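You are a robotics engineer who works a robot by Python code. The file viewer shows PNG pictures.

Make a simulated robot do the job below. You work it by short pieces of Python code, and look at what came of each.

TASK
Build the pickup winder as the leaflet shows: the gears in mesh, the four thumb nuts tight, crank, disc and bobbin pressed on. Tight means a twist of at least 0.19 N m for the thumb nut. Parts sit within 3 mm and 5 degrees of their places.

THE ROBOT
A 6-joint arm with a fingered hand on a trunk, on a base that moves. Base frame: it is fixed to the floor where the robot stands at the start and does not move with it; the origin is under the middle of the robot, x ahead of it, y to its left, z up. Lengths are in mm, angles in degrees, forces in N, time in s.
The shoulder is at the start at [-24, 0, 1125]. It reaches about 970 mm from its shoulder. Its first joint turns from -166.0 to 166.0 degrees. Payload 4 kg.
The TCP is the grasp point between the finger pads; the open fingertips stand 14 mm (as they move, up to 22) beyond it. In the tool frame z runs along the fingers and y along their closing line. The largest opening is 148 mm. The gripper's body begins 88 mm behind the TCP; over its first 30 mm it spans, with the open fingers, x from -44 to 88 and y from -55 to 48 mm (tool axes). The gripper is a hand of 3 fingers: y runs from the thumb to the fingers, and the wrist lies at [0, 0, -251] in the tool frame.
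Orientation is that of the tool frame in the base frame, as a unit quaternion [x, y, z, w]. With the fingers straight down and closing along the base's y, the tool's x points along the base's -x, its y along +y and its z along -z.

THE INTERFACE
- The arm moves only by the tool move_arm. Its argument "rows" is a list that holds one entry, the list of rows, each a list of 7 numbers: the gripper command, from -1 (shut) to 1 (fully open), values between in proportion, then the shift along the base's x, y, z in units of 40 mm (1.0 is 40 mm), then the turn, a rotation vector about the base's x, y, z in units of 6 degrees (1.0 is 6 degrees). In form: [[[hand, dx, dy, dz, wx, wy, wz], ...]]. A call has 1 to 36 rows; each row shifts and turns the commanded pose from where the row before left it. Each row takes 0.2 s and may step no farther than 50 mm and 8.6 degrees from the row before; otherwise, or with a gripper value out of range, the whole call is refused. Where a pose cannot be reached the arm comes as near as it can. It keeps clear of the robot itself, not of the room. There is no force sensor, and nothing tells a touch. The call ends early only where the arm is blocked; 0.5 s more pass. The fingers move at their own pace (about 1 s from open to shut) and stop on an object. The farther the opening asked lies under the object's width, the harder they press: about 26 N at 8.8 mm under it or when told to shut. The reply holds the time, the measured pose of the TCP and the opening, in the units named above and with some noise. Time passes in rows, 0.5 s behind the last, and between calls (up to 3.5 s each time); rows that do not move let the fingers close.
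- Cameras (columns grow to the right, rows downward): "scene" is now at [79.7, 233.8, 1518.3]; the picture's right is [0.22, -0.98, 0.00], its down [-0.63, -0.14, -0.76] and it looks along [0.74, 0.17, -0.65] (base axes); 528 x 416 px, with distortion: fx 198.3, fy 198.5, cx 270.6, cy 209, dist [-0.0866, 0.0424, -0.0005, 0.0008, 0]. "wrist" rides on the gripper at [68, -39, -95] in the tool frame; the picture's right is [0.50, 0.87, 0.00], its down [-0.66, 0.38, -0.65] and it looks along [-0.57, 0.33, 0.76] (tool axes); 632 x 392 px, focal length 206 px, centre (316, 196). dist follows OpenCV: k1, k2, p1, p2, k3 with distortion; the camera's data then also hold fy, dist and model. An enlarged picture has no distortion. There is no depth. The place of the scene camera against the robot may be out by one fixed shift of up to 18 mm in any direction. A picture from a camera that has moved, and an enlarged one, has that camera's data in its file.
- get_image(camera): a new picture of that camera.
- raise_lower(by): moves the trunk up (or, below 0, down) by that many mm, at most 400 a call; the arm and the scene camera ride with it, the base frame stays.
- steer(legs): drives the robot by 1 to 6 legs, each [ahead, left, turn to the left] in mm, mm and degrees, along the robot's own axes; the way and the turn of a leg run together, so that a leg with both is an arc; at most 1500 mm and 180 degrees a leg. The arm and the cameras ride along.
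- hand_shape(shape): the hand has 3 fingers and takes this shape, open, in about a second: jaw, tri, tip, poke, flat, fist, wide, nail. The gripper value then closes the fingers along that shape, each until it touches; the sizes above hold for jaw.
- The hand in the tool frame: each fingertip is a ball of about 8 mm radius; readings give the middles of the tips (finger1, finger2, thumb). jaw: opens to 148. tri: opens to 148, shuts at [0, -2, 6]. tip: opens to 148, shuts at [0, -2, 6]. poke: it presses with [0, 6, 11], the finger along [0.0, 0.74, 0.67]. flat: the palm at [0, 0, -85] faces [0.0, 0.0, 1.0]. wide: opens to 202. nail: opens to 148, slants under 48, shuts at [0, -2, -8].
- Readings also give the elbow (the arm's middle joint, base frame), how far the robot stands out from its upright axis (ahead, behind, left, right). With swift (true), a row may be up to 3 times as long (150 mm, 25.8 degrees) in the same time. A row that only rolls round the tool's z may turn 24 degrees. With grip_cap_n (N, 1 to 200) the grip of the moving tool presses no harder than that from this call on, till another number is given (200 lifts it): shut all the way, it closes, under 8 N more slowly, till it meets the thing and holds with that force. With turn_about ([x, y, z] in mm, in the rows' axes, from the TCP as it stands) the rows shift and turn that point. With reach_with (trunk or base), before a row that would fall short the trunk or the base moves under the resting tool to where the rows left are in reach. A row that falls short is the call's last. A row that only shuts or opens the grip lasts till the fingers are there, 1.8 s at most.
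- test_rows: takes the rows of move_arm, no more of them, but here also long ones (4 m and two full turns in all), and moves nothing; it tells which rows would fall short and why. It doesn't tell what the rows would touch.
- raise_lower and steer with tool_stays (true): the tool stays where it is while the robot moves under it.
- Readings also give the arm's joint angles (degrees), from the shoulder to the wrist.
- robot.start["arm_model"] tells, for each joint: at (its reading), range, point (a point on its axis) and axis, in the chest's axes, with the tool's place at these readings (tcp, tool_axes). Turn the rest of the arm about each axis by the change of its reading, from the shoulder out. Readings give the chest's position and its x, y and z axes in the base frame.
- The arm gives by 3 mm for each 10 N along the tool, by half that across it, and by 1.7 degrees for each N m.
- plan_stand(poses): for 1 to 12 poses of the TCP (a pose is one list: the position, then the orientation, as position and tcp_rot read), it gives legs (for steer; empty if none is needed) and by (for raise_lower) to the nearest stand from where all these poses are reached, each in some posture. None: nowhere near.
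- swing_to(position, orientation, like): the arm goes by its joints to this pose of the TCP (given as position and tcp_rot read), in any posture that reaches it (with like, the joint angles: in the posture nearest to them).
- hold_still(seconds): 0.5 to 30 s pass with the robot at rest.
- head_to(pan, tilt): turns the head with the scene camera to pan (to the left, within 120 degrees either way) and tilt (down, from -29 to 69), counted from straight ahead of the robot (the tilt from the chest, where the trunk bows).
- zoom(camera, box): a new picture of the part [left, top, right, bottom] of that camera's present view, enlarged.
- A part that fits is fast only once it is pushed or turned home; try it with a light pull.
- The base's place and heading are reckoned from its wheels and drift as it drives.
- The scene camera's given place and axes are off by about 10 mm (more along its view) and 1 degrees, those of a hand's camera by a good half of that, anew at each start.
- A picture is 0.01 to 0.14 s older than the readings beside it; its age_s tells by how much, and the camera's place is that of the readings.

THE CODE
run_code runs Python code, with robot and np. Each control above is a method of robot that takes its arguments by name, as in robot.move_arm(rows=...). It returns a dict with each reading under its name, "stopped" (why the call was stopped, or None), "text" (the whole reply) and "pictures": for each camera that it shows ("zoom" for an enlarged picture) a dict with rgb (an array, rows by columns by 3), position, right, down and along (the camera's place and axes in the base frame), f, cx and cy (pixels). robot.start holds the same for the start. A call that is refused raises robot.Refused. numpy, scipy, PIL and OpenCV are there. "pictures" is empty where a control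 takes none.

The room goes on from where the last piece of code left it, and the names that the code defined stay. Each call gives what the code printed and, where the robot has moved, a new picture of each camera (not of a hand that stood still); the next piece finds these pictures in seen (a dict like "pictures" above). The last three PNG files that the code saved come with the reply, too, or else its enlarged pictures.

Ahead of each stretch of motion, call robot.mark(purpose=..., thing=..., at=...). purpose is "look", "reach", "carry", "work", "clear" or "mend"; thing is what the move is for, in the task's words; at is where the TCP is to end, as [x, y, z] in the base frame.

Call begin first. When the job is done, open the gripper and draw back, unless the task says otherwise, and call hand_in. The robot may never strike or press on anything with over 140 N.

Request:
begin()

```text
The code runs in /workdir/runs/start0.
time_s: 0.0
position: [324.0, 122.3, 1057.9]
tcp_rot: [0.0, 1.0, 0.0, 0.0]
width: 147.8
shape: jaw
fingertips: [[71.3, 41.1, 6.0], [-71.1, 41.6, 6.0], [0.0, -82.0, 6.1]]
joint angles: [-20.8, -1.4, 0.0, 123.0, -3.4, 51.4, -67.2]
elbow: [50.2, 9.2, 1493.7]
trunk travel left (down, up): [-275.0, 42.0]
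robot x, y, heading: [-3.5, -3.7, 0.2]
stands out: [406.0, 278.0, 342.0, 260.0]
chest position: [-54.6, -0.6, 1129.3]
chest axes: [[0.9912, 0.0, -0.1322], [0.0, 1.0, 0.0], [0.1322, 0.0, 0.9912]]
head pan, tilt: [12.5, 40.4]
at 0 s; pictures: scene, wrist
```

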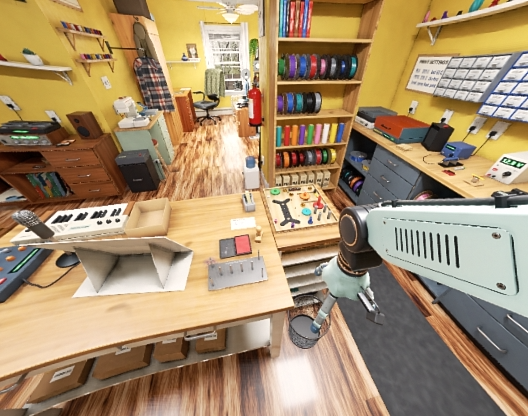

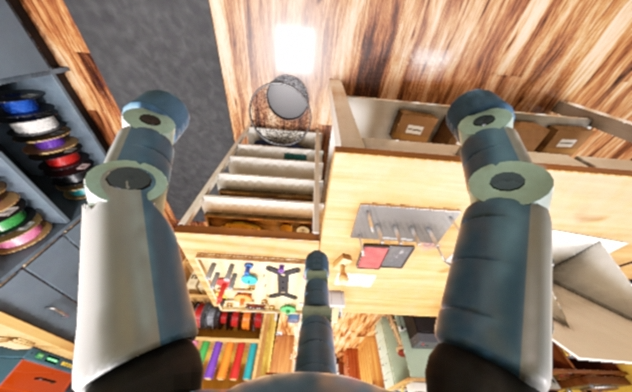

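```python
import numpy as np, cv2
from PIL import Image
print(robot.start.keys())
print(robot.start['arm_model'])
def save(p,name):
    Image.fromarray(np.asarray(p['rgb']).astype(np.uint8)).save(name)
def cam(p): return {k:v for k,v in p.items() if k!='rgb'}
print(cam(robot.start['pictures']['scene']))
z1=robot.zoom(camera='scene',box=[255,175,345,245])['pictures']['zoom']
z2=robot.zoom(camera='scene',box=[195,225,285,295])['pictures']['zoom']
z3=robot.zoom(camera='scene',box=[205,180,285,245])['pictures']['zoom']
print(cam(z1), z1['rgb'].shape)
save(z1,'a.png');save(z2,'b.png');save(z3,'c.png')
```

```text
dict_keys(['stopped', 'text', 'time_s', 'position', 'tcp_rot', 'width', 'shape', 'fingertips', 'joint angles', 'elbow', 'trunk travel left (down, up)', 'robot x, y, heading', 'stands out', 'chest position', 'chest axes', 'head pan, tilt', 'pictures', 'arm_model'])
{'at': [-20.79, -1.44, 0.0, 122.98, -3.45, 51.39, -67.23], 'range': [[-164.0, 164.0], [-84.0, 118.0], [0.0, 0.0], [2.0, 147.0], [-164.0, 164.0], [-115.0, 115.0], [-172.0, 172.0]], 'point': [[30.0, 0.0, -167.5], [30.0, 0.0, 0.0], [27.4, -1.0, 112.3], [56.7, 10.1, 375.2], [163.4, 50.7, 349.8], [350.7, 121.8, 226.9], [359.9, 121.8, 157.5]], 'axis': [[0.0, 0.0, -1.0], [-0.355, 0.9349, 0.0], [0.0, 0.0, 0.0], [-0.355, 0.9349, 0.0], [0.7968, 0.3025, -0.5231], [-0.3837, 0.922, -0.0513], [0.1323, 0.0, -0.9912]], 'slides': [False, False, False, False, False, False, False], 'tcp': [383.9, 121.7, -21.6], 'tool_axes': [[-0.9912, -0.0001, -0.1323], [-0.0001, 1.0, -0.0001], [0.1323, 0.0, -0.9912]]}
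{'position': array([  79.7,  233.8, 1518.3]), 'right': array([ 0.2172, -0.9761,  0.    ]), 'down': array([-0.6323, -0.1407, -0.7619]), 'along': array([ 0.7437,  0.1655, -0.6477]), 'f': 198.3, 'cx': 270.6, 'cy': 209.0, 'fy': 198.5, 'dist': array([-0.0866,  0.0424, -0.0005,  0.0008,  0.    ]), 'model': 'radial', 'age_s': 0.04}
{'position': array([  79.7,  233.8, 1518.3]), 'right': array([ 0.2172, -0.9761,  0.    ]), 'down': array([-0.6323, -0.1407, -0.7619]), 'along': array([ 0.7437,  0.1655, -0.6477]), 'f': 1150.1, 'cx': 90.8, 'cy': 203.1, 'age_s': 0.04} (419, 528, 3)
at 0 s; pictures: a.png, b.png, c.png
```

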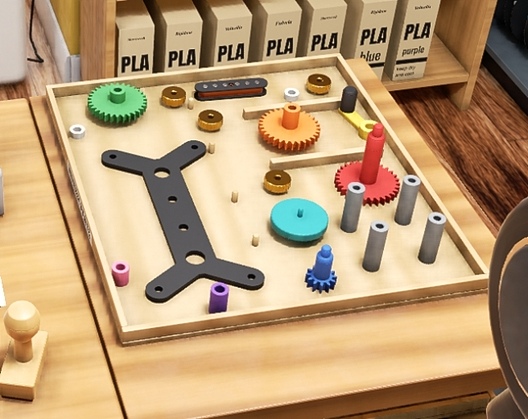

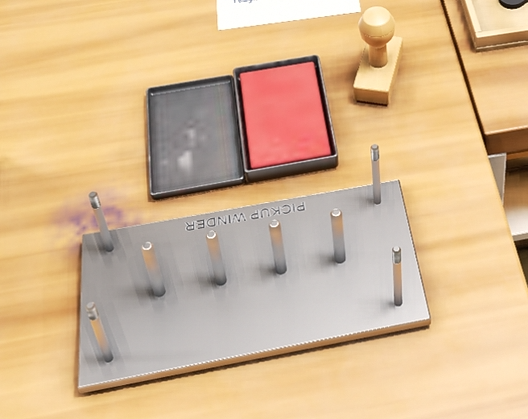

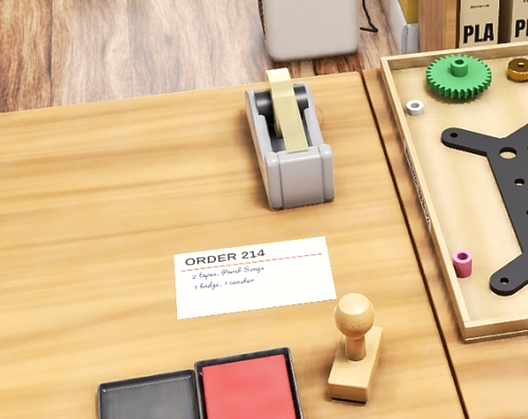

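```python
z1=robot.zoom(camera='scene',box=[10,190,210,320])['pictures']['zoom']
z2=robot.zoom(camera='scene',box=[0,0,264,208])['pictures']['zoom']
z3=robot.zoom(camera='scene',box=[264,0,528,208])['pictures']['zoom']
save(z1,'a.png');save(z2,'b.png');save(z3,'c.png')
```

```text
at 0 s; pictures: a.png, b.png, c.png
```

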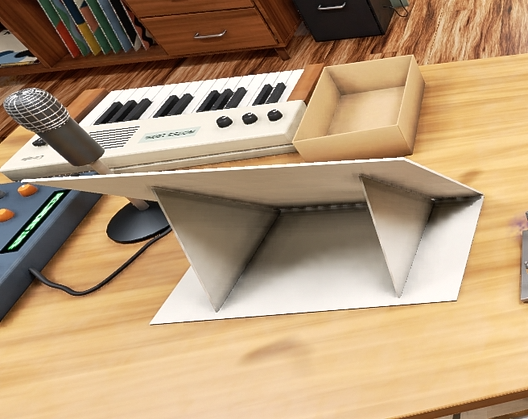

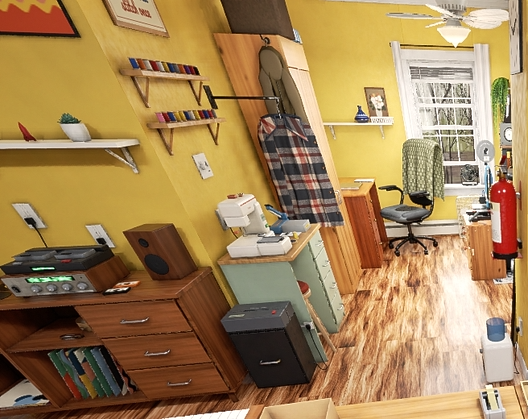

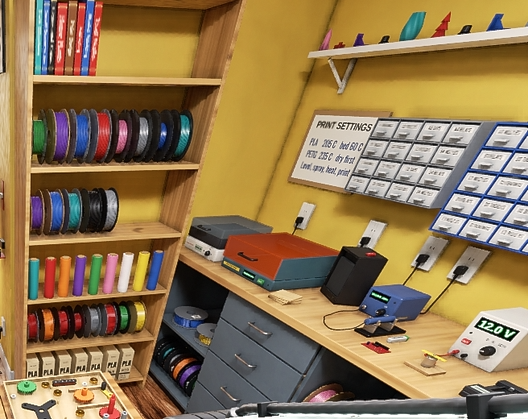

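```python
from scipy.spatial.transform import Rotation as Rot
def ray(p,u,v):
    f=p['f'];fy=p.get('fy',f)
    if 'dist' in p and p['dist'] is not None:
        K=np.array([[f,0,p['cx']],[0,fy,p['cy']],[0,0,1.]])
        xy=cv2.undistortPoints(np.array([[[u,v]]],float),K,np.array(p['dist'],float))[0,0]
    else: xy=np.array([(u-p['cx'])/f,(v-p['cy'])/fy])
    d=np.array(p['right'])*xy[0]+np.array(p['down'])*xy[1]+np.array(p['along'])
    return np.array(p['position'],float),d/np.linalg.norm(d)
def onz(p,u,v,z):
    o,d=ray(p,u,v); return o+d*(z-o[2])/d[2]
def tri(obs):
    A=np.zeros((3,3));b=np.zeros(3);rs=[]
    for p,u,v in obs:
        o,d=ray(p,u,v);M=np.eye(3)-np.outer(d,d);A+=M;b+=M@o;rs.append((o,M))
    X=np.linalg.solve(A,b)
    return X,[round(float(np.linalg.norm(M@(X-o))),1) for o,M in rs]
def proj(p,X):
    X=np.atleast_2d(np.array(X,float))-np.array(p['position'])
    x=X@np.array(p['right']);y=X@np.array(p['down']);z=X@np.array(p['along'])
    x=x/z;y=y/z
    if 'dist' in p and p['dist'] is not None:
        k1,k2,p1,p2,k3=p['dist'];r2=x*x+y*y;s=1+k1*r2+k2*r2*r2+k3*r2**3
        x,y=x*s+2*p1*x*y+p2*(r2+2*x*x),y*s+p1*(r2+2*y*y)+2*p2*x*y
    return np.c_[p['cx']+p['f']*x,p['cy']+p.get('fy',p['f'])*y]
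np.set_printoptions(precision=1,suppress=True,linewidth=150)
S0=robot.start['pictures']['scene'];W0=robot.start['pictures']['wrist']
print(cam(W0))
w1=robot.zoom(camera='wrist',box=[330,180,470,290])['pictures']['zoom']
w2=robot.zoom(camera='wrist',box=[180,230,330,330])['pictures']['zoom']
s1=robot.zoom(camera='scene',box=[195,225,285,295])['pictures']['zoom']
s2=robot.zoom(camera='scene',box=[255,175,345,245])['pictures']['zoom']
save(w1,'a.png');save(w2,'b.png')
```

```text
{'position': array([ 256.1,   83.2, 1151.2]), 'right': array([-0.5,  0.9, -0. ]), 'down': array([0.7, 0.4, 0.7]), 'along': array([ 0.6,  0.3, -0.8]), 'f': 206.0, 'cx': 316.0, 'cy': 196.0, 'age_s': 0.032}
at 0 s; pictures: a.png, b.png
```

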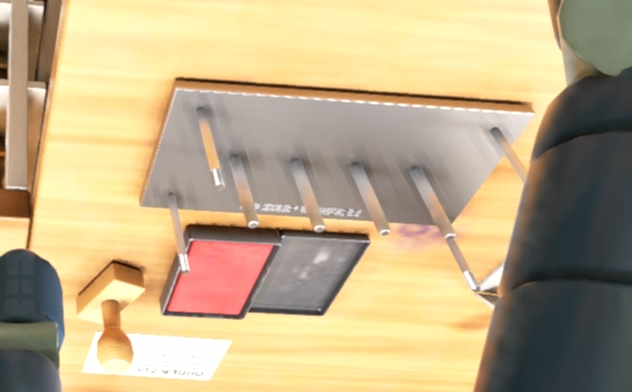

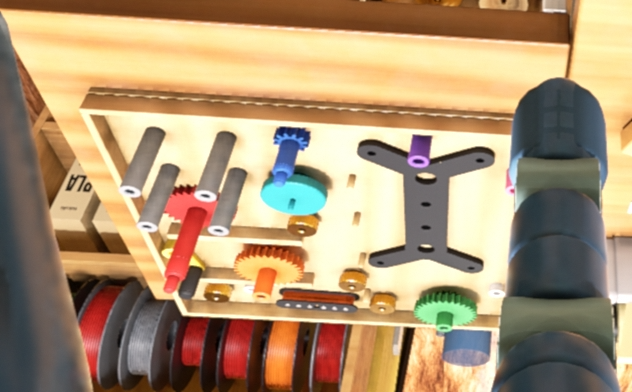

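```python
P={'plate near right top':[(s1,429,318),(w1,176,88)],
'plate near left':[(s1,79,387),(w1,533,113)],
'plate far right':[(s1,399,180),(w1,140,206)],
'stud nr':[(s1,397,249),(w1,219,184)],
'stud fr':[(s1,375,147),(w1,185,270)],
'shaft1':[(s1,336,212),(w1,253,224)],
'shaft4':[(s1,147,245),(w1,450,235)],
'pad':[(s1,252,168),(w1,189,240)],
'sp1':[(s2,436,217),(w2,130,190)],
'sp2':[(s2,379,226),(w2,206,195)],
'purple':[(s2,220,287),(w2,419,160)],
'plate hole':[(s2,195,257),(w2,426,178)],
'green':[(s2,117,89),(w2,444,328)],
'tray corner':[(s2,490,275),(w2,81,109)],
}
for k,v in P.items(): print(k,*tri(v))
for nm,(u,v) in {'table near right corner':(294,306),'table far right':(260,191),'table near left':(0,378),'table far left':(170,201),'easel nl':(73,297),'easel nr':(185,289),'easel fr':(193,252),'cab near l':(277,249),'cab near r':(340,238),'cab far r':(320,184)}.items():
    print(nm,onz(S0,u,v,800))
```

```text
plate near right top [479.7 332.3 808.8] [3.6, 3.6]
plate near left [378.7 539.7 816.1] [2.2, 2.2]
plate far right [580.2 377.8 816.8] [4.4, 4.4]
stud nr [485.2 354.4 874.4] [3.0, 3.0]
stud fr [559.1 388.4 878.8] [3.9, 3.9]
shaft1 [507.2 402.1 870.5] [3.7, 3.7]
shaft4 [453.  515.2 872.8] [2.4, 2.4]
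pad [638.6 507.8 747.8] [26.9, 26.9]
sp1 [876.8 101.2 867.8] [4.9, 4.9]
sp2 [853.3 149.1 869.1] [5.1, 5.1]
purple [777.5 274.7 843.2] [4.5, 4.5]
plate hole [829.2 301.9 825.5] [5.3, 5.3]
green [1025.8  412.7  855.8] [5.4, 5.4]
tray corner [849.   50.1 834.8] [4.7, 4.7]
table near right corner [397.3 218.4 800. ]
table far right [1059.9  520.   800. ]
table near left [ 44.7 986.9 800. ]
table far left [ 845.3 1023.1  800. ]
easel nl [ 240.4 1035.7  800. ]
easel nr [366.8 636.9 800. ]
easel fr [535.7 694.6 800. ]
cab near l [637.7 328.3 800. ]
cab near r [766.6  44.2 800. ]
cab far r [1224.2  154.   800. ]
at 0 s; pictures: none, as the robot has not moved
```

```python
robot.mark(purpose='look',thing='the room and the leaflet')
r=robot.head_to(pan=75,tilt=35)
print(r['text'])
SL=robot.get_image(camera='scene')['pictures']['scene']
def big(p,name,k=2):
    Image.fromarray(np.asarray(p['rgb']).astype(np.uint8)).resize((p['rgb'].shape[1]*k,p['rgb'].shape[0]*k),Image.LANCZOS).save(name)
big(SL,'a.png');big(S0,'b.png')
print(cam(SL))
```

```text
time_s: 1.7
position: [324.0, 122.3, 1057.9]
tcp_rot: [0.0, 1.0, 0.0, 0.0]
width: 147.8
shape: jaw
fingertips: [[71.3, 41.1, 6.0], [-71.1, 41.6, 6.0], [0.0, -82.0, 6.1]]
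joint angles: [-20.8, -1.4, 0.0, 123.0, -3.5, 51.4, -67.2]
elbow: [50.2, 9.2, 1493.7]
trunk travel left (down, up): [-275.0, 42.0]
robot x, y, heading: [-3.5, -3.7, 0.2]
stands out: [406.0, 278.0, 400.0, 260.0]
chest position: [-54.6, -0.6, 1129.3]
chest axes: [[0.9912, 0.0, -0.1322], [0.0, 1.0, 0.0], [0.1322, 0.0, 0.9912]]
head pan, tilt: [74.9, 35.0]
{'position': array([   2.3,  321.2, 1528.8]), 'right': array([ 1. , -0.3,  0. ]), 'down': array([-0.1, -0.6, -0.8]), 'along': array([ 0.2,  0.8, -0.6]), 'f': 198.3, 'cx': 270.6, 'cy': 209.0, 'fy': 198.5, 'dist': array([-0.1,  0. , -0. ,  0. ,  0. ]), 'model': 'radial', 'age_s': 0.028}
at 2 s; pictures: scene, wrist, a.png, b.png
```

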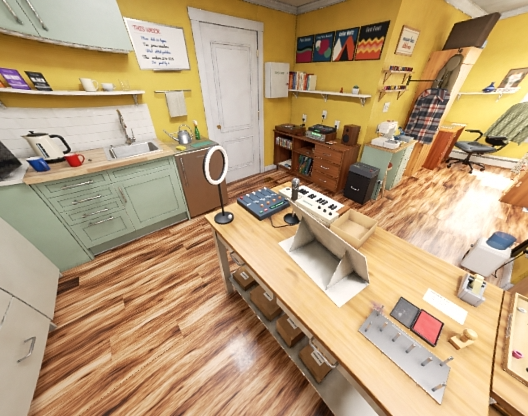

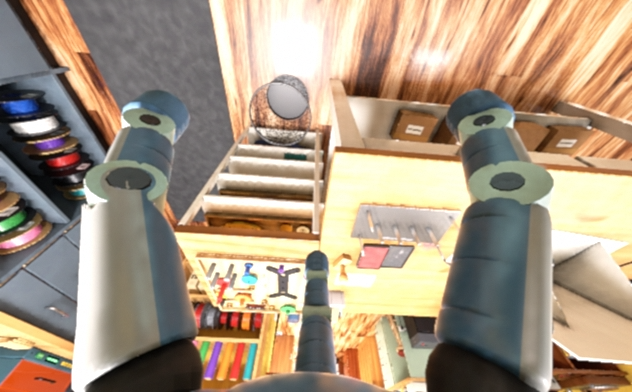

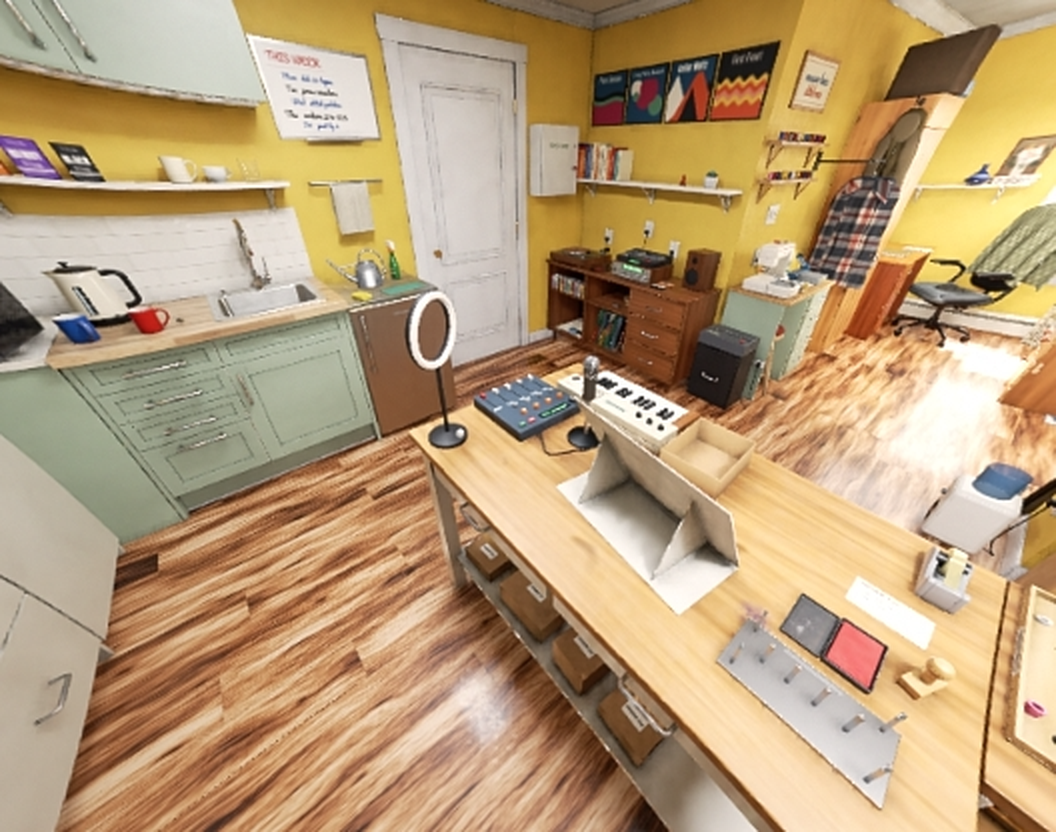

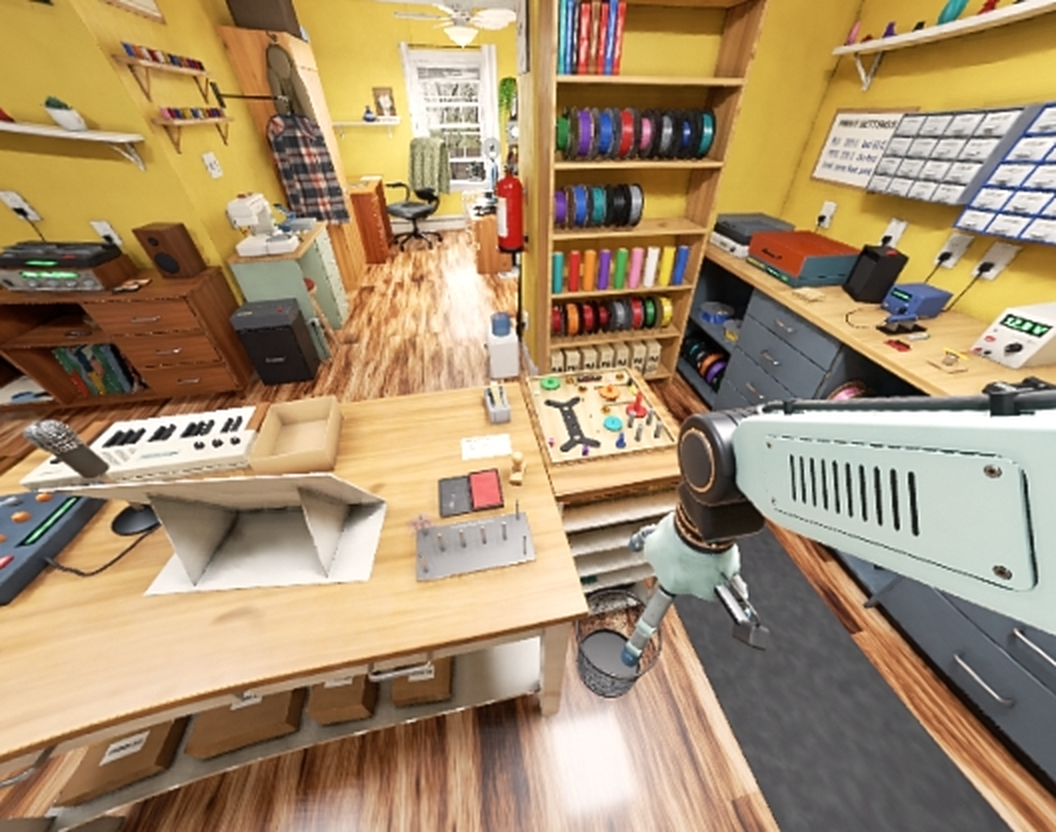

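```python
np.set_printoptions(precision=3,suppress=True,linewidth=150)
th0=np.radians(24.6)
A_=np.array([np.cos(th0),np.sin(th0),0]);L_=np.array([-np.sin(th0),np.cos(th0),0])
def ortho(p,z,a0,a1,l0,l1,res,grid=200,A=None,L=None):
    A=A_ if A is None else A; L=L_ if L is None else L
    aa=np.arange(a1,a0,-res);ll=np.arange(l1,l0,-res)
    X=aa[:,None,None]*A+ll[None,:,None]*L+np.array([0,0,z])
    Xf=X.reshape(-1,3)
    uv=proj(p,Xf).reshape(len(aa),len(ll),2).astype(np.float32)
    dz=((Xf-p['position'])@p['along']).reshape(len(aa),len(ll))
    uv[dz<=10]=-100
    im=cv2.remap(np.asarray(p['rgb']).astype(np.uint8),uv[...,0],uv[...,1],cv2.INTER_CUBIC)
    if grid:
        for a in np.arange(np.ceil(a0/grid)*grid,a1,grid):
            y=int(round((a1-a)/res));cv2.line(im,(0,y),(im.shape[1],y),(0,255,255),1);cv2.putText(im,str(int(a)),(2,y-2),0,0.4,(255,255,255),1)
        for l in np.arange(np.ceil(l0/grid)*grid,l1,grid):
            x=int(round((l1-l)/res));cv2.line(im,(x,0),(x,im.shape[0]),(0,255,255),1);cv2.putText(im,str(int(l)),(x+2,12),0,0.4,(255,255,255),1)
    return im
Image.fromarray(np.hstack([ortho(S0,0,-500,3500,-1500,3000,7,500),ortho(SL,0,-500,3500,-1500,3000,7,500)])).save('a.png')
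Image.fromarray(np.vstack([ortho(S0,805,300,1400,-600,1800,2.2),ortho(SL,805,300,1400,-600,1800,2.2)])).save('b.png')
def qdown(yaw):
    return (Rot.from_euler('z',yaw,degrees=True)*Rot.from_quat([0,1,0,0])).as_quat()
pts=[(480,459,830),(877,101,830),(1026,413,820),(1100,190,820),(777,275,820)]
for yaw in (24.6,114.6):
    r=robot.plan_stand(poses=[list(p)+list(qdown(yaw)) for p in pts]);print(r['text'])
```

```text
legs: None
by: None
legs: None
by: None
at 2 s; pictures: scene, wrist, a.png, b.png
```

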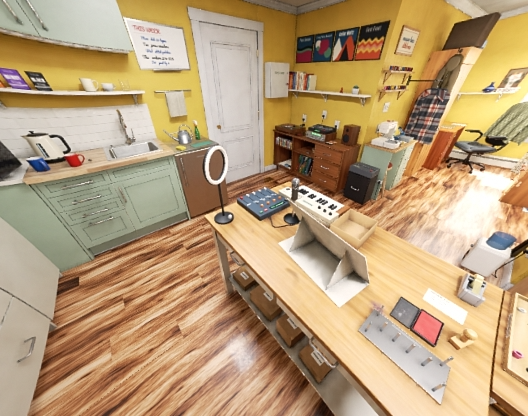

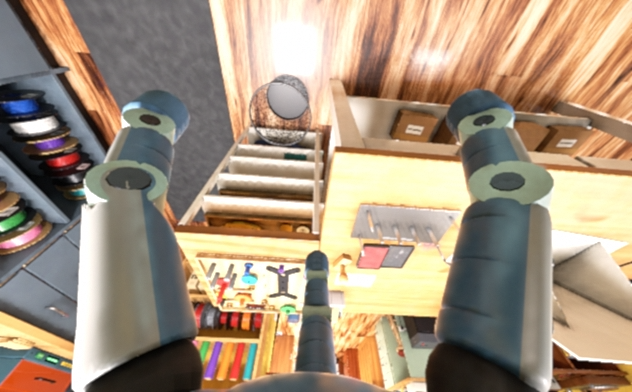

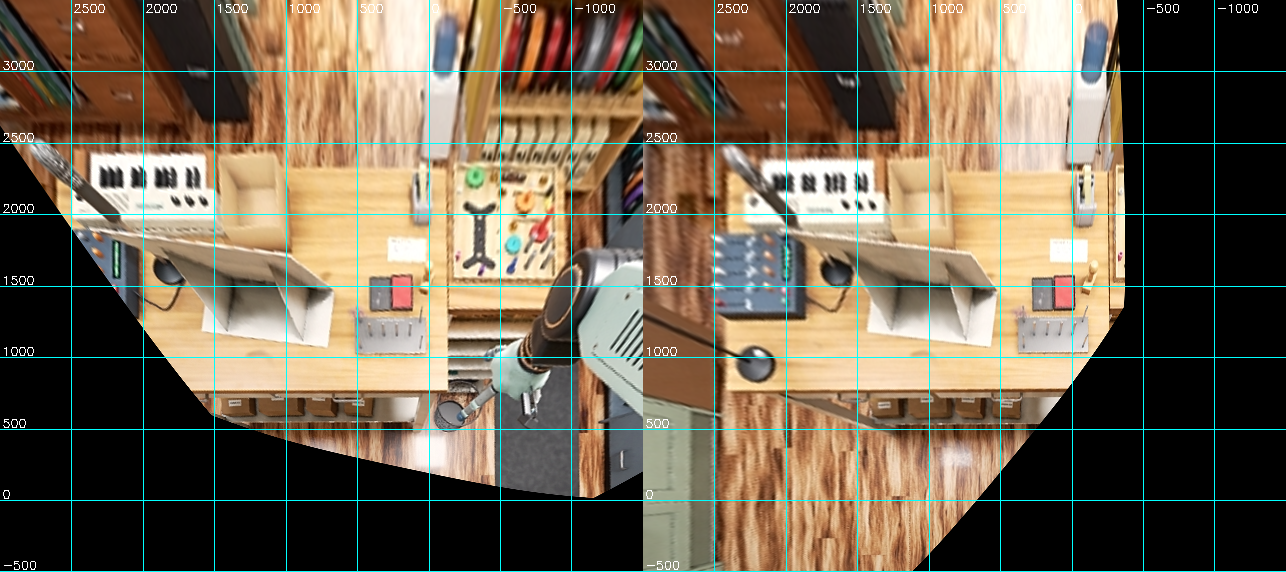

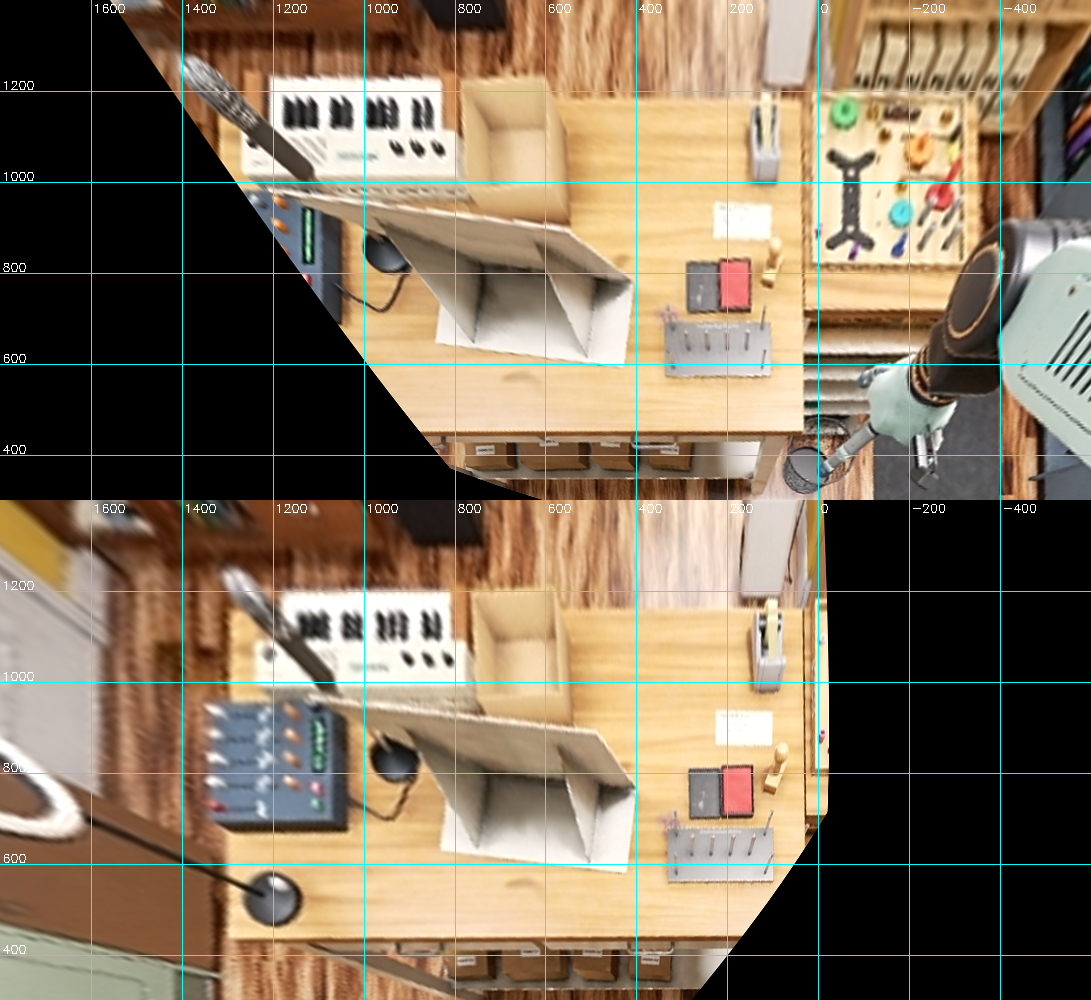

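```python
cur=np.array([324.0,122.3,1057.9])
for x,y in [(600,0),(700,0),(750,0),(800,0),(850,0),(900,0),(950,0),(1000,0),(500,500),(600,600),(0,700),(0,800),(500,-500),(600,-600),(300,0),(200,0)]:
    d=(np.array([x,y,830])-cur)/40
    r=robot.test_rows(rows=[[[1,*d,0,0,0]]])
    print((x,y),r['text'].replace('\n',' | '))
for p in pts:
    r=robot.plan_stand(poses=[list(p)+list(qdown(24.6))]);print(p,r['text'].replace('\n',' | '))
```

```text
(600, 0) every row is in reach | fingertips at the last pose, as now bent (base frame): [[528.0, 40.0, 823.0], [670.0, 40.0, 823.0], [599.0, -83.0, 823.0]]
(700, 0) every row is in reach | fingertips at the last pose, as now bent (base frame): [[628.0, 40.0, 823.0], [770.0, 40.0, 823.0], [699.0, -83.0, 823.0]]
(750, 0) would fall short: row 1 (row 1: the arm is stretched; short by 59.0 mm and 0.0 degrees; no clear posture reaches the last pose from here; it does with the base 200.0 mm ahead and 0.0 to the left; it does with the tool turned by [0.0, -30.0, 0.0] degrees about the base axes; with reach_with the robot looks for a place from which the rows are in reach) | fingertips at the last pose, as now bent (base frame): [[678.0, 40.0, 823.0], [820.0, 40.0, 823.0], [749.0, -83.0, 823.0]]
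(800, 0) would fall short: row 1 (row 1: the arm is stretched; short by 114.0 mm and 0.0 degrees; no clear posture reaches the last pose from here; it does with the base 200.0 mm ahead and 0.0 to the left; with reach_with the robot looks for a place from which the rows are in reach) | fingertips at the last pose, as now bent (base frame): [[728.0, 40.0, 823.0], [870.0, 40.0, 823.0], [799.0, -83.0, 823.0]]
(850, 0) would fall short: row 1 (row 1: the arm is stretched; short by 168.0 mm and 0.0 degrees; no clear posture reaches the last pose from here; it does with the base 300.0 mm ahead and 0.0 to the left; with reach_with the robot looks for a place from which the rows are in reach) | fingertips at the last pose, as now bent (base frame): [[778.0, 40.0, 823.0], [920.0, 40.0, 823.0], [849.0, -83.0, 823.0]]
(900, 0) would fall short: row 1 (row 1: the arm is stretched; short by 221.0 mm and 0.0 degrees; no clear posture reaches the last pose from here; it does with the base 300.0 mm ahead and 0.0 to the left; with reach_with the robot looks for a place from which the rows are in reach) | fingertips at the last pose, as now bent (base frame): [[828.0, 40.0, 823.0], [970.0, 40.0, 823.0], [899.0, -83.0, 823.0]]
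(950, 0) would fall short: row 1 (row 1: the arm is stretched; short by 274.0 mm and 0.0 degrees; no clear posture reaches the last pose from here; it does with the base 450.0 mm ahead and 0.0 to the left; with reach_with the robot looks for a place from which the rows are in reach) | fingertips at the last pose, as now bent (base frame): [[878.0, 40.0, 823.0], [1020.0, 40.0, 823.0], [949.0, -83.0, 823.0]]
(1000, 0) would fall short: row 1 (row 1: the arm is stretched; short by 326.0 mm and 0.0 degrees; no clear posture reaches the last pose from here; it does with the base 450.0 mm ahead and 0.0 to the left; with reach_with the robot looks for a place from which the rows are in reach) | fingertips at the last pose, as now bent (base frame): [[928.0, 40.0, 823.0], [1070.0, 40.0, 823.0], [999.0, -83.0, 823.0]]
(500, 500) every row is in reach | fingertips at the last pose, as now bent (base frame): [[428.0, 540.0, 823.0], [570.0, 540.0, 823.0], [499.0, 417.0, 823.0]]
(600, 600) would fall short: row 1 (row 1: the arm is stretched; short by 160.0 mm and 0.0 degrees; no clear posture reaches the last pose from here; it does with the base 141.0 mm ahead and 141.0 to the left; with reach_with the robot looks for a place from which the rows are in reach) | fingertips at the last pose, as now bent (base frame): [[528.0, 640.0, 823.0], [670.0, 640.0, 823.0], [599.0, 517.0, 823.0]]
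(0, 700) every row is in reach | fingertips at the last pose, as now bent (base frame): [[-72.0, 740.0, 823.0], [70.0, 740.0, 823.0], [-1.0, 617.0, 823.0]]
(0, 800) would fall short: row 1 (row 1: the arm is stretched; short by 88.0 mm and 0.0 degrees; no clear posture reaches the last pose from here; it does with the base 141.0 mm ahead and 141.0 to the left; with reach_with the robot looks for a place from which the rows are in reach) | fingertips at the last pose, as now bent (base frame): [[-72.0, 840.0, 823.0], [70.0, 840.0, 823.0], [-1.0, 717.0, 823.0]]
(500, -500) every row is in reach | fingertips at the last pose, as now bent (base frame): [[428.0, -460.0, 823.0], [570.0, -460.0, 823.0], [499.0, -583.0, 823.0]]
(600, -600) would fall short: row 1 (row 1: the arm is stretched; short by 167.0 mm and 0.0 degrees; no clear posture reaches the last pose from here; it does with the base 141.0 mm ahead and -141.0 to the left; with reach_with the robot looks for a place from which the rows are in reach) | fingertips at the last pose, as now bent (base frame): [[528.0, -560.0, 823.0], [670.0, -560.0, 823.0], [599.0, -683.0, 823.0]]
(300, 0) every row is in reach | fingertips at the last pose, as now bent (base frame): [[228.0, 40.0, 823.0], [370.0, 40.0, 823.0], [299.0, -83.0, 823.0]]
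(200, 0) would fall short: row 1 (row 1: joint 3 at its end (1 is at the shoulder); short by 109.0 mm and 0.0 degrees; the last pose is in reach with the trunk moved by -250.0 mm; with reach_with the robot looks for a place from which the rows are in reach) | fingertips at the last pose, as now bent (base frame): [[128.0, 40.0, 823.0], [270.0, 40.0, 823.0], [199.0, -83.0, 823.0]]
(480, 459, 830) legs: [[75.0, 75.0, 0.0]] | by: 0.0
(877, 101, 830) legs: [[375.0, -225.0, 0.0]] | by: 0.0
(1026, 413, 820) legs: [[1200.0, 900.0, 0.0]] | by: 0.0
(1100, 190, 820) legs: [[1200.0, 825.0, 0.0], [0.0, 0.0, -30.0]] | by: -200.0
(777, 275, 820) legs: [[150.0, 75.0, 0.0]] | by: 0.0
at 2 s; pictures: scene, wrist
```

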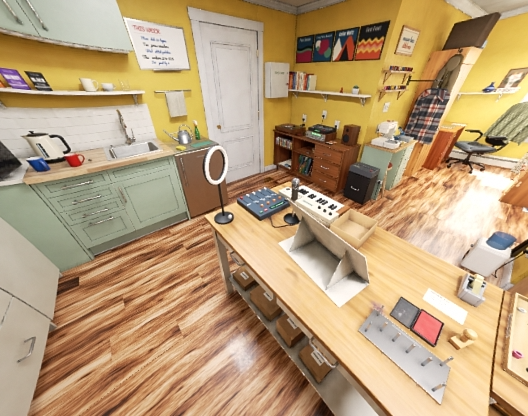

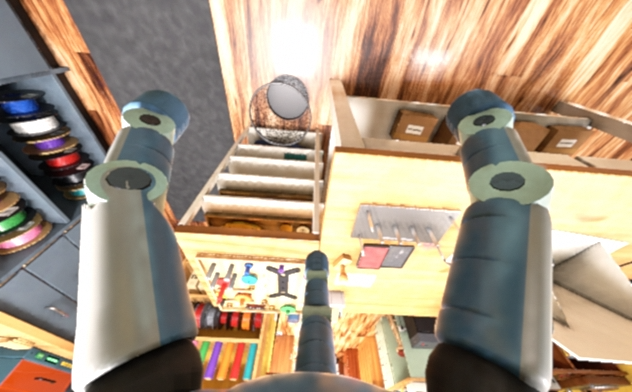

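```python
AM=robot.start['arm_model']
JI=[0,1,3,4,5,6]
q0=np.array(AM['at'])[JI];QR=np.array(AM['range'])[JI];JP=np.array(AM['point'])[JI];JA=np.array(AM['axis'])[JI]
JA=JA/np.linalg.norm(JA,axis=1)[:,None]
T0=np.eye(4);T0[:3,:3]=Rot.from_matrix(np.array(AM['tool_axes']).T).as_matrix();T0[:3,3]=AM['tcp']
def fk(q,full=False):
    T=np.eye(4);Ts=[]
    for i in range(6):
        R=Rot.from_rotvec(JA[i]*np.radians(q[i]-q0[i])).as_matrix()
        M=np.eye(4);M[:3,:3]=R;M[:3,3]=JP[i]-R@JP[i]
        Ts.append(T.copy());T=T@M
    return (T@T0,Ts) if full else T@T0
def ik(Tc,qi,it=40):
    q=np.array(qi,float)
    for _ in range(it):
        T,Ts=fk(q,True)
        e=np.r_[Tc[:3,3]-T[:3,3],200*Rot.from_matrix(Tc[:3,:3]@T[:3,:3].T).as_rotvec()]
        if np.linalg.norm(e)<0.05:break
        J=np.zeros((6,6))
        for i in range(6):
            ax=Ts[i][:3,:3]@JA[i];pt=Ts[i][:3,:3]@JP[i]+Ts[i][:3,3]
            J[:,i]=np.r_[np.cross(ax,T[:3,3]-pt),200*ax]
        dq=np.degrees(J.T@np.linalg.solve(J@J.T+25*np.eye(6),e))
        dq*=min(1,20/np.abs(dq).max());q=q+dq
    return q,np.linalg.norm(e)
def W(a,l,z=0): return a*A_+l*L_+np.array([0,0,z])
def AL(X): X=np.array(X);return np.array([X@A_,X@L_,X[2]])
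def chestT(x,y,h,dz=0):
    Rz=Rot.from_euler('z',h,degrees=True).as_matrix()
    T=np.eye(4);T[:3,:3]=Rz@Rot.from_euler('y',7.6,degrees=True).as_matrix();T[:3,3]=np.array([x,y,0])+Rz@np.array([-54.6,0,1129.3+dz]);return T
def TT(p,R):
    T=np.eye(4);T[:3,:3]=R;T[:3,3]=p;return T
def Rdown(yaw): return Rot.from_quat(qdown(yaw)).as_matrix()
print(ik(np.linalg.inv(chestT(0,0,0))@TT([324,122.3,1057.9],Rdown(0)),q0))
print(ik(np.linalg.inv(chestT(0,0,0))@TT([690,0,830],Rdown(0)),q0))
print(ik(np.linalg.inv(chestT(0,0,0))@TT([500,0,830],Rdown(90)),q0))
# nominal hand camera in the tool frame
Rt=Rot.from_quat(robot.start['tcp_rot']).as_matrix()
RC=Rt.T@np.c_[W0['right'],W0['down'],W0['along']];PC=Rt.T@(W0['position']-np.array(robot.start['position']))
print(RC,PC)
for pr in [[(630,217),(830,-80)],[(630,217),(900,-250)],[(630,217),(945,-70)],[(1130,-60)],[(1130,-280)],[(1060,-210)],[(1000,-250)],[(945,-70)]]:
    r=robot.plan_stand(poses=[list(W(a,l,830))+list(qdown(24.6)) for a,l in pr])
    print(pr,r['text'].replace('\n',' | '),AL([*r['legs'][0][:2],0]) if r.get('legs') else None)
```

```text
(array([-20.833,  -1.358, 122.726,  -3.444,  51.565, -67.193]), np.float64(0.0023150013703666884))
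(array([ -0.001,  72.073,  28.974,  -0.003,  71.341, -89.999]), np.float64(0.0398500491077763))
(array([   0.018,   40.239,   98.813,   -0.001,   33.342, -180.017]), np.float64(0.0059776718319316585))
[[ 0.501 -0.654 -0.566]
 [ 0.865  0.379  0.328]
 [ 0.    -0.654  0.756]] [ 67.9 -39.1 -93.3]
[(630, 217), (830, -80)] legs: [[150.0, 75.0, 0.0], [0.0, 0.0, -30.0]] | by: 0.0 [167.606   5.751   0.   ]
[(630, 217), (900, -250)] legs: [[375.0, -225.0, 0.0], [0.0, 0.0, -30.0]] | by: 0.0 [ 247.3   -360.683    0.   ]
[(630, 217), (945, -70)] legs: None | by: None None
[(1130, -60)] legs: [[1200.0, 900.0, 0.0]] | by: 0.0 [1465.736  318.776    0.   ]
[(1130, -280)] legs: [[1200.0, 825.0, 0.0], [0.0, 0.0, -30.0]] | by: -200.0 [1434.515  250.583    0.   ]
[(1060, -210)] legs: [[1200.0, 825.0, 0.0], [0.0, 0.0, -30.0]] | by: -200.0 [1434.515  250.583    0.   ]
[(1000, -250)] legs: [[1200.0, 825.0, 0.0], [0.0, 0.0, 90.0]] | by: 0.0 [1434.515  250.583    0.   ]
[(945, -70)] legs: [[1200.0, 825.0, 0.0], [0.0, 0.0, -30.0]] | by: -200.0 [1434.515  250.583    0.   ]
at 2 s; pictures: scene, wrist
```

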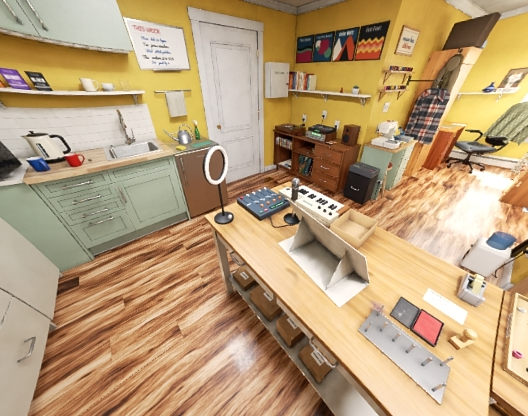

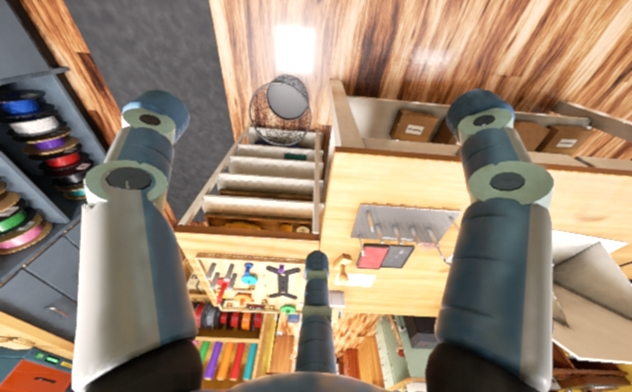

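```python
PC=np.array([68,-39,-94.])
LC=np.array([W(777,408,808),W(657,420,1042),W(657+48,420+412,1042),W(777+48,408+412,808)])
LN=np.cross(LC[1]-LC[0],LC[3]-LC[0]);LN/=np.linalg.norm(LN);LN*=np.sign(LN[2]);print(AL(LN))
def camof(T):
    R=T[:3,:3]@RC;return dict(position=T[:3,3]+T[:3,:3]@PC,right=R[:,0],down=R[:,1],along=R[:,2],f=206.,cx=316.,cy=196.)
st=W(120,60);CT=chestT(st[0],st[1],24.6)
rng=np.random.default_rng(0)
def score(q):
    T=CT@fk(q);c=camof(T)
    if ((LC-c['position'])@c['along']).min()<50:return 1e3
    uv=proj(c,LC)
    pen=np.maximum(0,195-uv[:,0]).sum()+np.maximum(0,uv[:,0]-440).sum()+np.maximum(0,10-uv[:,1]).sum()+np.maximum(0,uv[:,1]-240).sum()
    v=c['position']-LC;d=np.linalg.norm(v,axis=1);res=(d/np.maximum(0.05,(v@LN)/d)).max()
    pen+=10*np.maximum(0,QR[:,0]+np.array([10,10,18,10,10,10])-q).sum()+10*np.maximum(0,q-QR[:,1]+10).sum()
    pen+=max(0,1130-T[2,3])
    return pen*0.05+res/100+np.abs(q-q0).sum()/300
from scipy.optimize import minimize
best=[]
for k in range(14):
    qi=np.array([rng.uniform(-50,-10),rng.uniform(40,70),rng.uniform(20,50),rng.uniform(-30,30),rng.uniform(0,60),rng.uniform(-170,170)])
    if score(qi)>=1e3:continue
    r=minimize(score,qi,method='Nelder-Mead',options=dict(maxfev=1200));best.append((r.fun,r.x))
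best.sort(key=lambda t:t[0])
for s,q in best[:5]:
    T=CT@fk(q);c=camof(T);print(round(s,2),q.round(0),AL(T[:3,3]).round(0),AL(c['position']).round(0),AL(T[:3,2]).round(2),proj(c,LC).round(0).tolist())
```

```text
[ 0.883 -0.103  0.458]
17.15 [-31.  52.  20.   5.  71. 162.] [ 767.  487. 1174.] [ 807.  430. 1275.] [ 0.35  0.38 -0.86] [[440.0, 120.0], [429.0, 244.0], [195.0, 191.0], [263.0, 119.0]]
17.54 [-35.  51.  21.   0.  70. 162.] [ 755.  507. 1190.] [ 790.  457. 1296.] [ 0.39  0.35 -0.85] [[440.0, 129.0], [439.0, 240.0], [195.0, 185.0], [266.0, 120.0]]
19.27 [-12.  46.  40.  53.  65.  42.] [ 808.  398. 1194.] [ 798.  363. 1311.] [ 0.22  0.81 -0.55] [[300.0, 239.0], [195.0, 240.0], [199.0, 10.0], [283.0, 97.0]]
at 2 s; pictures: none, as the robot has not moved
```

```python
mask=np.zeros((392,632),np.uint8)
for poly in [[(120,105),(155,88),(190,115),(172,200),(200,345),(205,392),(70,392),(83,175),(112,150)],[(447,115),(480,88),(515,105),(525,160),(552,175),(560,392),(425,392),(465,200),(460,150)],[(304,255),(330,255),(336,372),(405,392),(228,392),(296,372)]]:
    cv2.fillPoly(mask,[np.array(poly)],1)
mask=cv2.dilate(mask,np.ones((15,15),np.uint8))
G=np.array([LC[0]*(1-s)*(1-t)+LC[1]*s*(1-t)+LC[2]*s*t+LC[3]*(1-s)*t for s in np.linspace(0,1,6) for t in np.linspace(0,1,9)])
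for sa,sl in [(120,60),(130,160),(130,260)]:
    st=W(sa,sl);CT=chestT(st[0],st[1],24.6);out=[]
    for k in range(60000):
        q=np.array([rng.uniform(-50,0),rng.uniform(45,85),rng.uniform(18,45),rng.uniform(-70,70),rng.uniform(-20,100),rng.uniform(-165,165)]) if (k<6000 or not out) else out[rng.integers(min(10,len(out)))][1]+rng.normal(0,1,6)*np.array([2,2,2,6,6,8])
        if k>9000:break
        if q[2]<18 or abs(q[5])>165 or q[4]>108:continue
        T=CT@fk(q);c=camof(T)
        if T[2,3]<1090 or ((G-c['position'])@c['along']).min()<50:continue
        uv=proj(c,G).round().astype(int)
        ins=(uv[:,0]>8)&(uv[:,0]<624)&(uv[:,1]>8)&(uv[:,1]<384)
        bad=(~ins).sum()+mask[uv[ins,1],uv[ins,0]].sum()
        v=c['position']-G;d=np.linalg.norm(v,axis=1);res=(d/np.maximum(0.05,(v@LN)/d)).max()
        out.append((bad+res/100+np.abs(q-q0).sum()/200,q,bad,res));out.sort(key=lambda t:t[0]);out=out[:30]
    s,q,bad,res=out[0];T=CT@fk(q);c=camof(T)
    print((sa,sl),round(s,2),bad,round(res),q.round(0),AL(T[:3,3]).round(0),AL(c['position']).round(0),AL(T[:3,2]).round(2),proj(c,LC).round(0).tolist())
```

```text
(120, 60) 16.09 0.0 1409 [-15.  59.  28.  48.  75.  94.] [ 784.  425. 1091.] [ 849.  378. 1183.] [ 0.02  0.77 -0.64] [[433.0, 187.0], [287.0, 269.0], [179.0, 45.0], [310.0, 37.0]]
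(130, 160) 13.71 0.0 1181 [-23.  53.  29.  26.  77. 106.] [ 757.  548. 1109.] [ 818.  534. 1214.] [ 0.05  0.53 -0.85] [[454.0, 190.0], [377.0, 321.0], [136.0, 35.0], [298.0, 16.0]]
(130, 260) 12.91 0.0 1097 [-20.  53.  23.  21.  85. 108.] [ 761.  592. 1135.] [ 823.  587. 1241.] [ 0.05  0.44 -0.9 ] [[455.0, 187.0], [404.0, 313.0], [158.0, 62.0], [302.0, 23.0]]
at 2 s; pictures: none, as the robot has not moved
```

```python
from scipy.spatial.transform import Slerp
S={'r':robot.start}
def upd(r):
    S['r']=r
    if r.get('stopped'):print('STOPPED',r['stopped'])
    return r
def curT():
    r=S['r'];return TT(np.array(r['position'],float),Rot.from_quat(r['tcp_rot']).as_matrix())
def curq(): return np.array(S['r']['joint angles'],float)[JI]
def curCT():
    r=S['r'];return TT(np.array(r['chest position'],float),Rot.from_matrix(np.array(r['chest axes']).T).as_matrix())
def rows_of(Ts,gs,T=None):
    T=curT() if T is None else T;rows=[]
    for Tn,g in zip(Ts,gs):
        rows.append([float(g),*((Tn[:3,3]-T[:3,3])/40),*(np.degrees(Rot.from_matrix(Tn[:3,:3]@T[:3,:3].T).as_rotvec())/6)]);T=Tn
    return [[float(x) for x in r] for r in rows]
def brief():
    r=S['r'];T=curT();e=Rot.from_matrix(T[:3,:3]@Rdown(0).T)
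    print('t',r['time_s'],'pos',r['position'],'AL',AL(r['position']).round(1),'zaxis',T[:3,2].round(3),'yaw',round(e.as_euler('zyx',degrees=True)[0],1),'w',r['width'],'q',curq(),'base',r['robot x, y, heading'])
def leg_to(x,y,h,frm=None):
    bx,by,bh=S['r']['robot x, y, heading'] if frm is None else frm
    th=np.radians(h-bh);d=np.array([x-bx,y-by]);a=-(np.radians(bh)+th/2)
    d=np.array([[np.cos(a),-np.sin(a)],[np.sin(a),np.cos(a)]])@d/np.sinc(th/2/np.pi)
    return [float(d[0]),float(d[1]),float(h-bh)]
def joint_path(qt,vmax=45,wmax=8.0):
    qa=curq();CT=curCT();off=np.linalg.inv(CT@fk(qa))@curT()
    for n in range(3,70):
        s=np.linspace(0,1,n+1)[1:];k=0.2
        s=np.where(s<k,s*s/(2*k*(1-k)),np.where(s>1-k,1-(1-s)**2/(2*k*(1-k)),(s-k/2)/(1-k)))
        Ts=[CT@fk(qa+(qt-qa)*t)@off for t in s];R=np.array(rows_of(Ts,[0]*n))
        if np.linalg.norm(R[:,1:4],axis=1).max()*40<=vmax and np.linalg.norm(R[:,4:],axis=1).max()*6<=wmax:return Ts
st=W(130,160)
robot.mark(purpose='look',thing='leaflet',at=[float(v) for v in W(757,548,1109)])
upd(robot.steer(legs=[leg_to(st[0],st[1],24.6)]));brief();print(S['r']['text'])
qL=np.array([-23,53,29,26,77,106.])
Ts=joint_path(qL);print(len(Ts))
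for T in Ts[::2]:print(AL(T[:3,3]).round(0),AL(T[:3,2]).round(2))
print(robot.test_rows(rows=[rows_of(Ts,[1]*len(Ts))])['text'])
```

```text
t 4.1 pos [299.8, 449.3, 1056.3] AL [ 459.6  283.7 1056.3] zaxis [ 0.  0. -1.] yaw 24.7 w 147.8 q [-20.8  -1.4 123.   -3.5  51.4 -67.2] base [56.2, 205.3, 24.8]
time_s: 4.1
position: [299.8, 449.3, 1056.3]
tcp_rot: [-0.214, 0.977, 0.0, 0.0]
width: 147.8
shape: jaw
fingertips: [[71.3, 41.1, 6.0], [-71.1, 41.6, 6.0], [0.0, -82.0, 6.1]]
joint angles: [-20.8, -1.4, 0.0, 123.0, -3.5, 51.4, -67.2]
elbow: [100.4, 238.0, 1494.0]
trunk travel left (down, up): [-275.0, 42.0]
robot x, y, heading: [56.2, 205.3, 24.8]
stands out: [406.0, 278.0, 399.0, 260.0]
chest position: [8.7, 179.8, 1130.1]
chest axes: [[0.9006, 0.4141, -0.1321], [-0.4177, 0.9086, 0.0004], [0.1202, 0.0548, 0.9912]]
head pan, tilt: [74.9, 35.0]
30
[ 461.  285. 1057.] [ 0.  0. -1.]
[ 474.  293. 1060.] [ 0.    0.01 -1.  ]
[ 500.  309. 1067.] [ 0.01  0.04 -1.  ]
[ 535.  332. 1076.] [ 0.01  0.08 -1.  ]
[ 570.  357. 1084.] [ 0.02  0.12 -0.99]
[ 602.  381. 1091.] [ 0.03  0.16 -0.99]
[ 632.  405. 1096.] [ 0.03  0.21 -0.98]
[ 660.  428. 1101.] [ 0.03  0.25 -0.97]
[ 685.  451. 1104.] [ 0.04  0.3  -0.95]
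[ 706.  473. 1107.] [ 0.04  0.35 -0.94]
[ 725.  494. 1109.] [ 0.04  0.39 -0.92]
[ 740.  514. 1110.] [ 0.04  0.44 -0.9 ]
[ 752.  532. 1110.] [ 0.04  0.48 -0.88]
[ 757.  544. 1110.] [ 0.04  0.51 -0.86]
[ 760.  549. 1110.] [ 0.04  0.53 -0.85]
every row is in reach
fingertips at the last pose, as now bent (base frame): [[541.0, 822.0, 1089.0], [415.0, 758.0, 1079.0], [426.0, 881.0, 1149.0]]
at 4 s; pictures: scene, wrist
```

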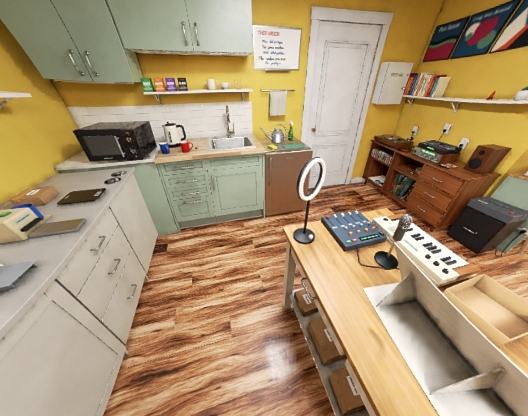

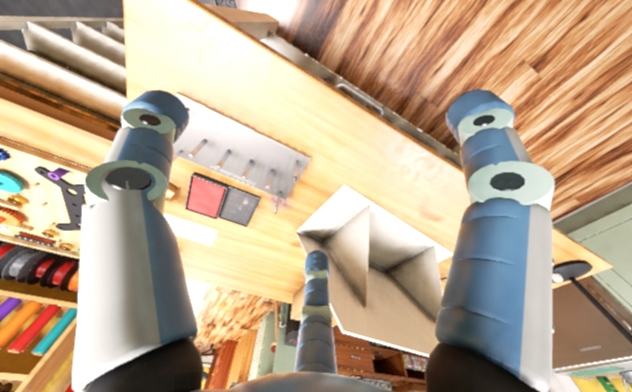

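```python
W1=seen['wrist'];S1=seen['scene']
X,e=tri([(W1,342,332),(S0,163.4,242),(SL,367,256)]);print(AL(X),e)
X,e=tri([(W1,298,231),(S0,193,252),(SL,369.5,283)]);print(AL(X),e)
X,e=tri([(W1,347,185),(S0,185,289),(SL,339,306)]);print(AL(X),e)
tips=np.array([[71,41,14],[-71,41,14],[0,-82,14]])
for T in Ts[8::2]:
    print([AL(T[:3,3]+T[:3,:3]@t).round(0).tolist() for t in tips])
```

```text
[ 609.356  410.733 1074.685] [4.6, 8.0, 4.8]
[733.598 393.854 847.51 ] [1.4, 2.1, 1.1]
[573.81  418.415 833.847] [2.8, 5.8, 5.8]
[[551.0, 438.0, 1079.0], [648.0, 335.0, 1069.0], [510.0, 303.0, 1062.0]]
[[605.0, 464.0, 1090.0], [672.0, 340.0, 1071.0], [530.0, 345.0, 1069.0]]
[[657.0, 484.0, 1100.0], [689.0, 348.0, 1072.0], [553.0, 390.0, 1076.0]]
[[704.0, 498.0, 1106.0], [699.0, 361.0, 1070.0], [578.0, 435.0, 1085.0]]
[[744.0, 508.0, 1110.0], [705.0, 379.0, 1068.0], [607.0, 478.0, 1095.0]]
[[778.0, 514.0, 1111.0], [706.0, 401.0, 1065.0], [636.0, 518.0, 1106.0]]
[[805.0, 518.0, 1108.0], [705.0, 427.0, 1064.0], [667.0, 553.0, 1116.0]]
[[823.0, 520.0, 1101.0], [702.0, 456.0, 1064.0], [698.0, 584.0, 1126.0]]
[[832.0, 522.0, 1093.0], [698.0, 486.0, 1066.0], [726.0, 607.0, 1135.0]]
[[835.0, 525.0, 1086.0], [695.0, 507.0, 1069.0], [745.0, 621.0, 1139.0]]
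[[835.0, 526.0, 1082.0], [693.0, 518.0, 1071.0], [753.0, 626.0, 1141.0]]
at 4 s; pictures: none, as the robot has not moved
```

```python
w3=robot.zoom(camera='wrist',box=[170,85,320,235])['pictures']['zoom']
save(w3,'a.png')
big(W1,'b.png')
```

```text
at 4 s; pictures: a.png, b.png
```

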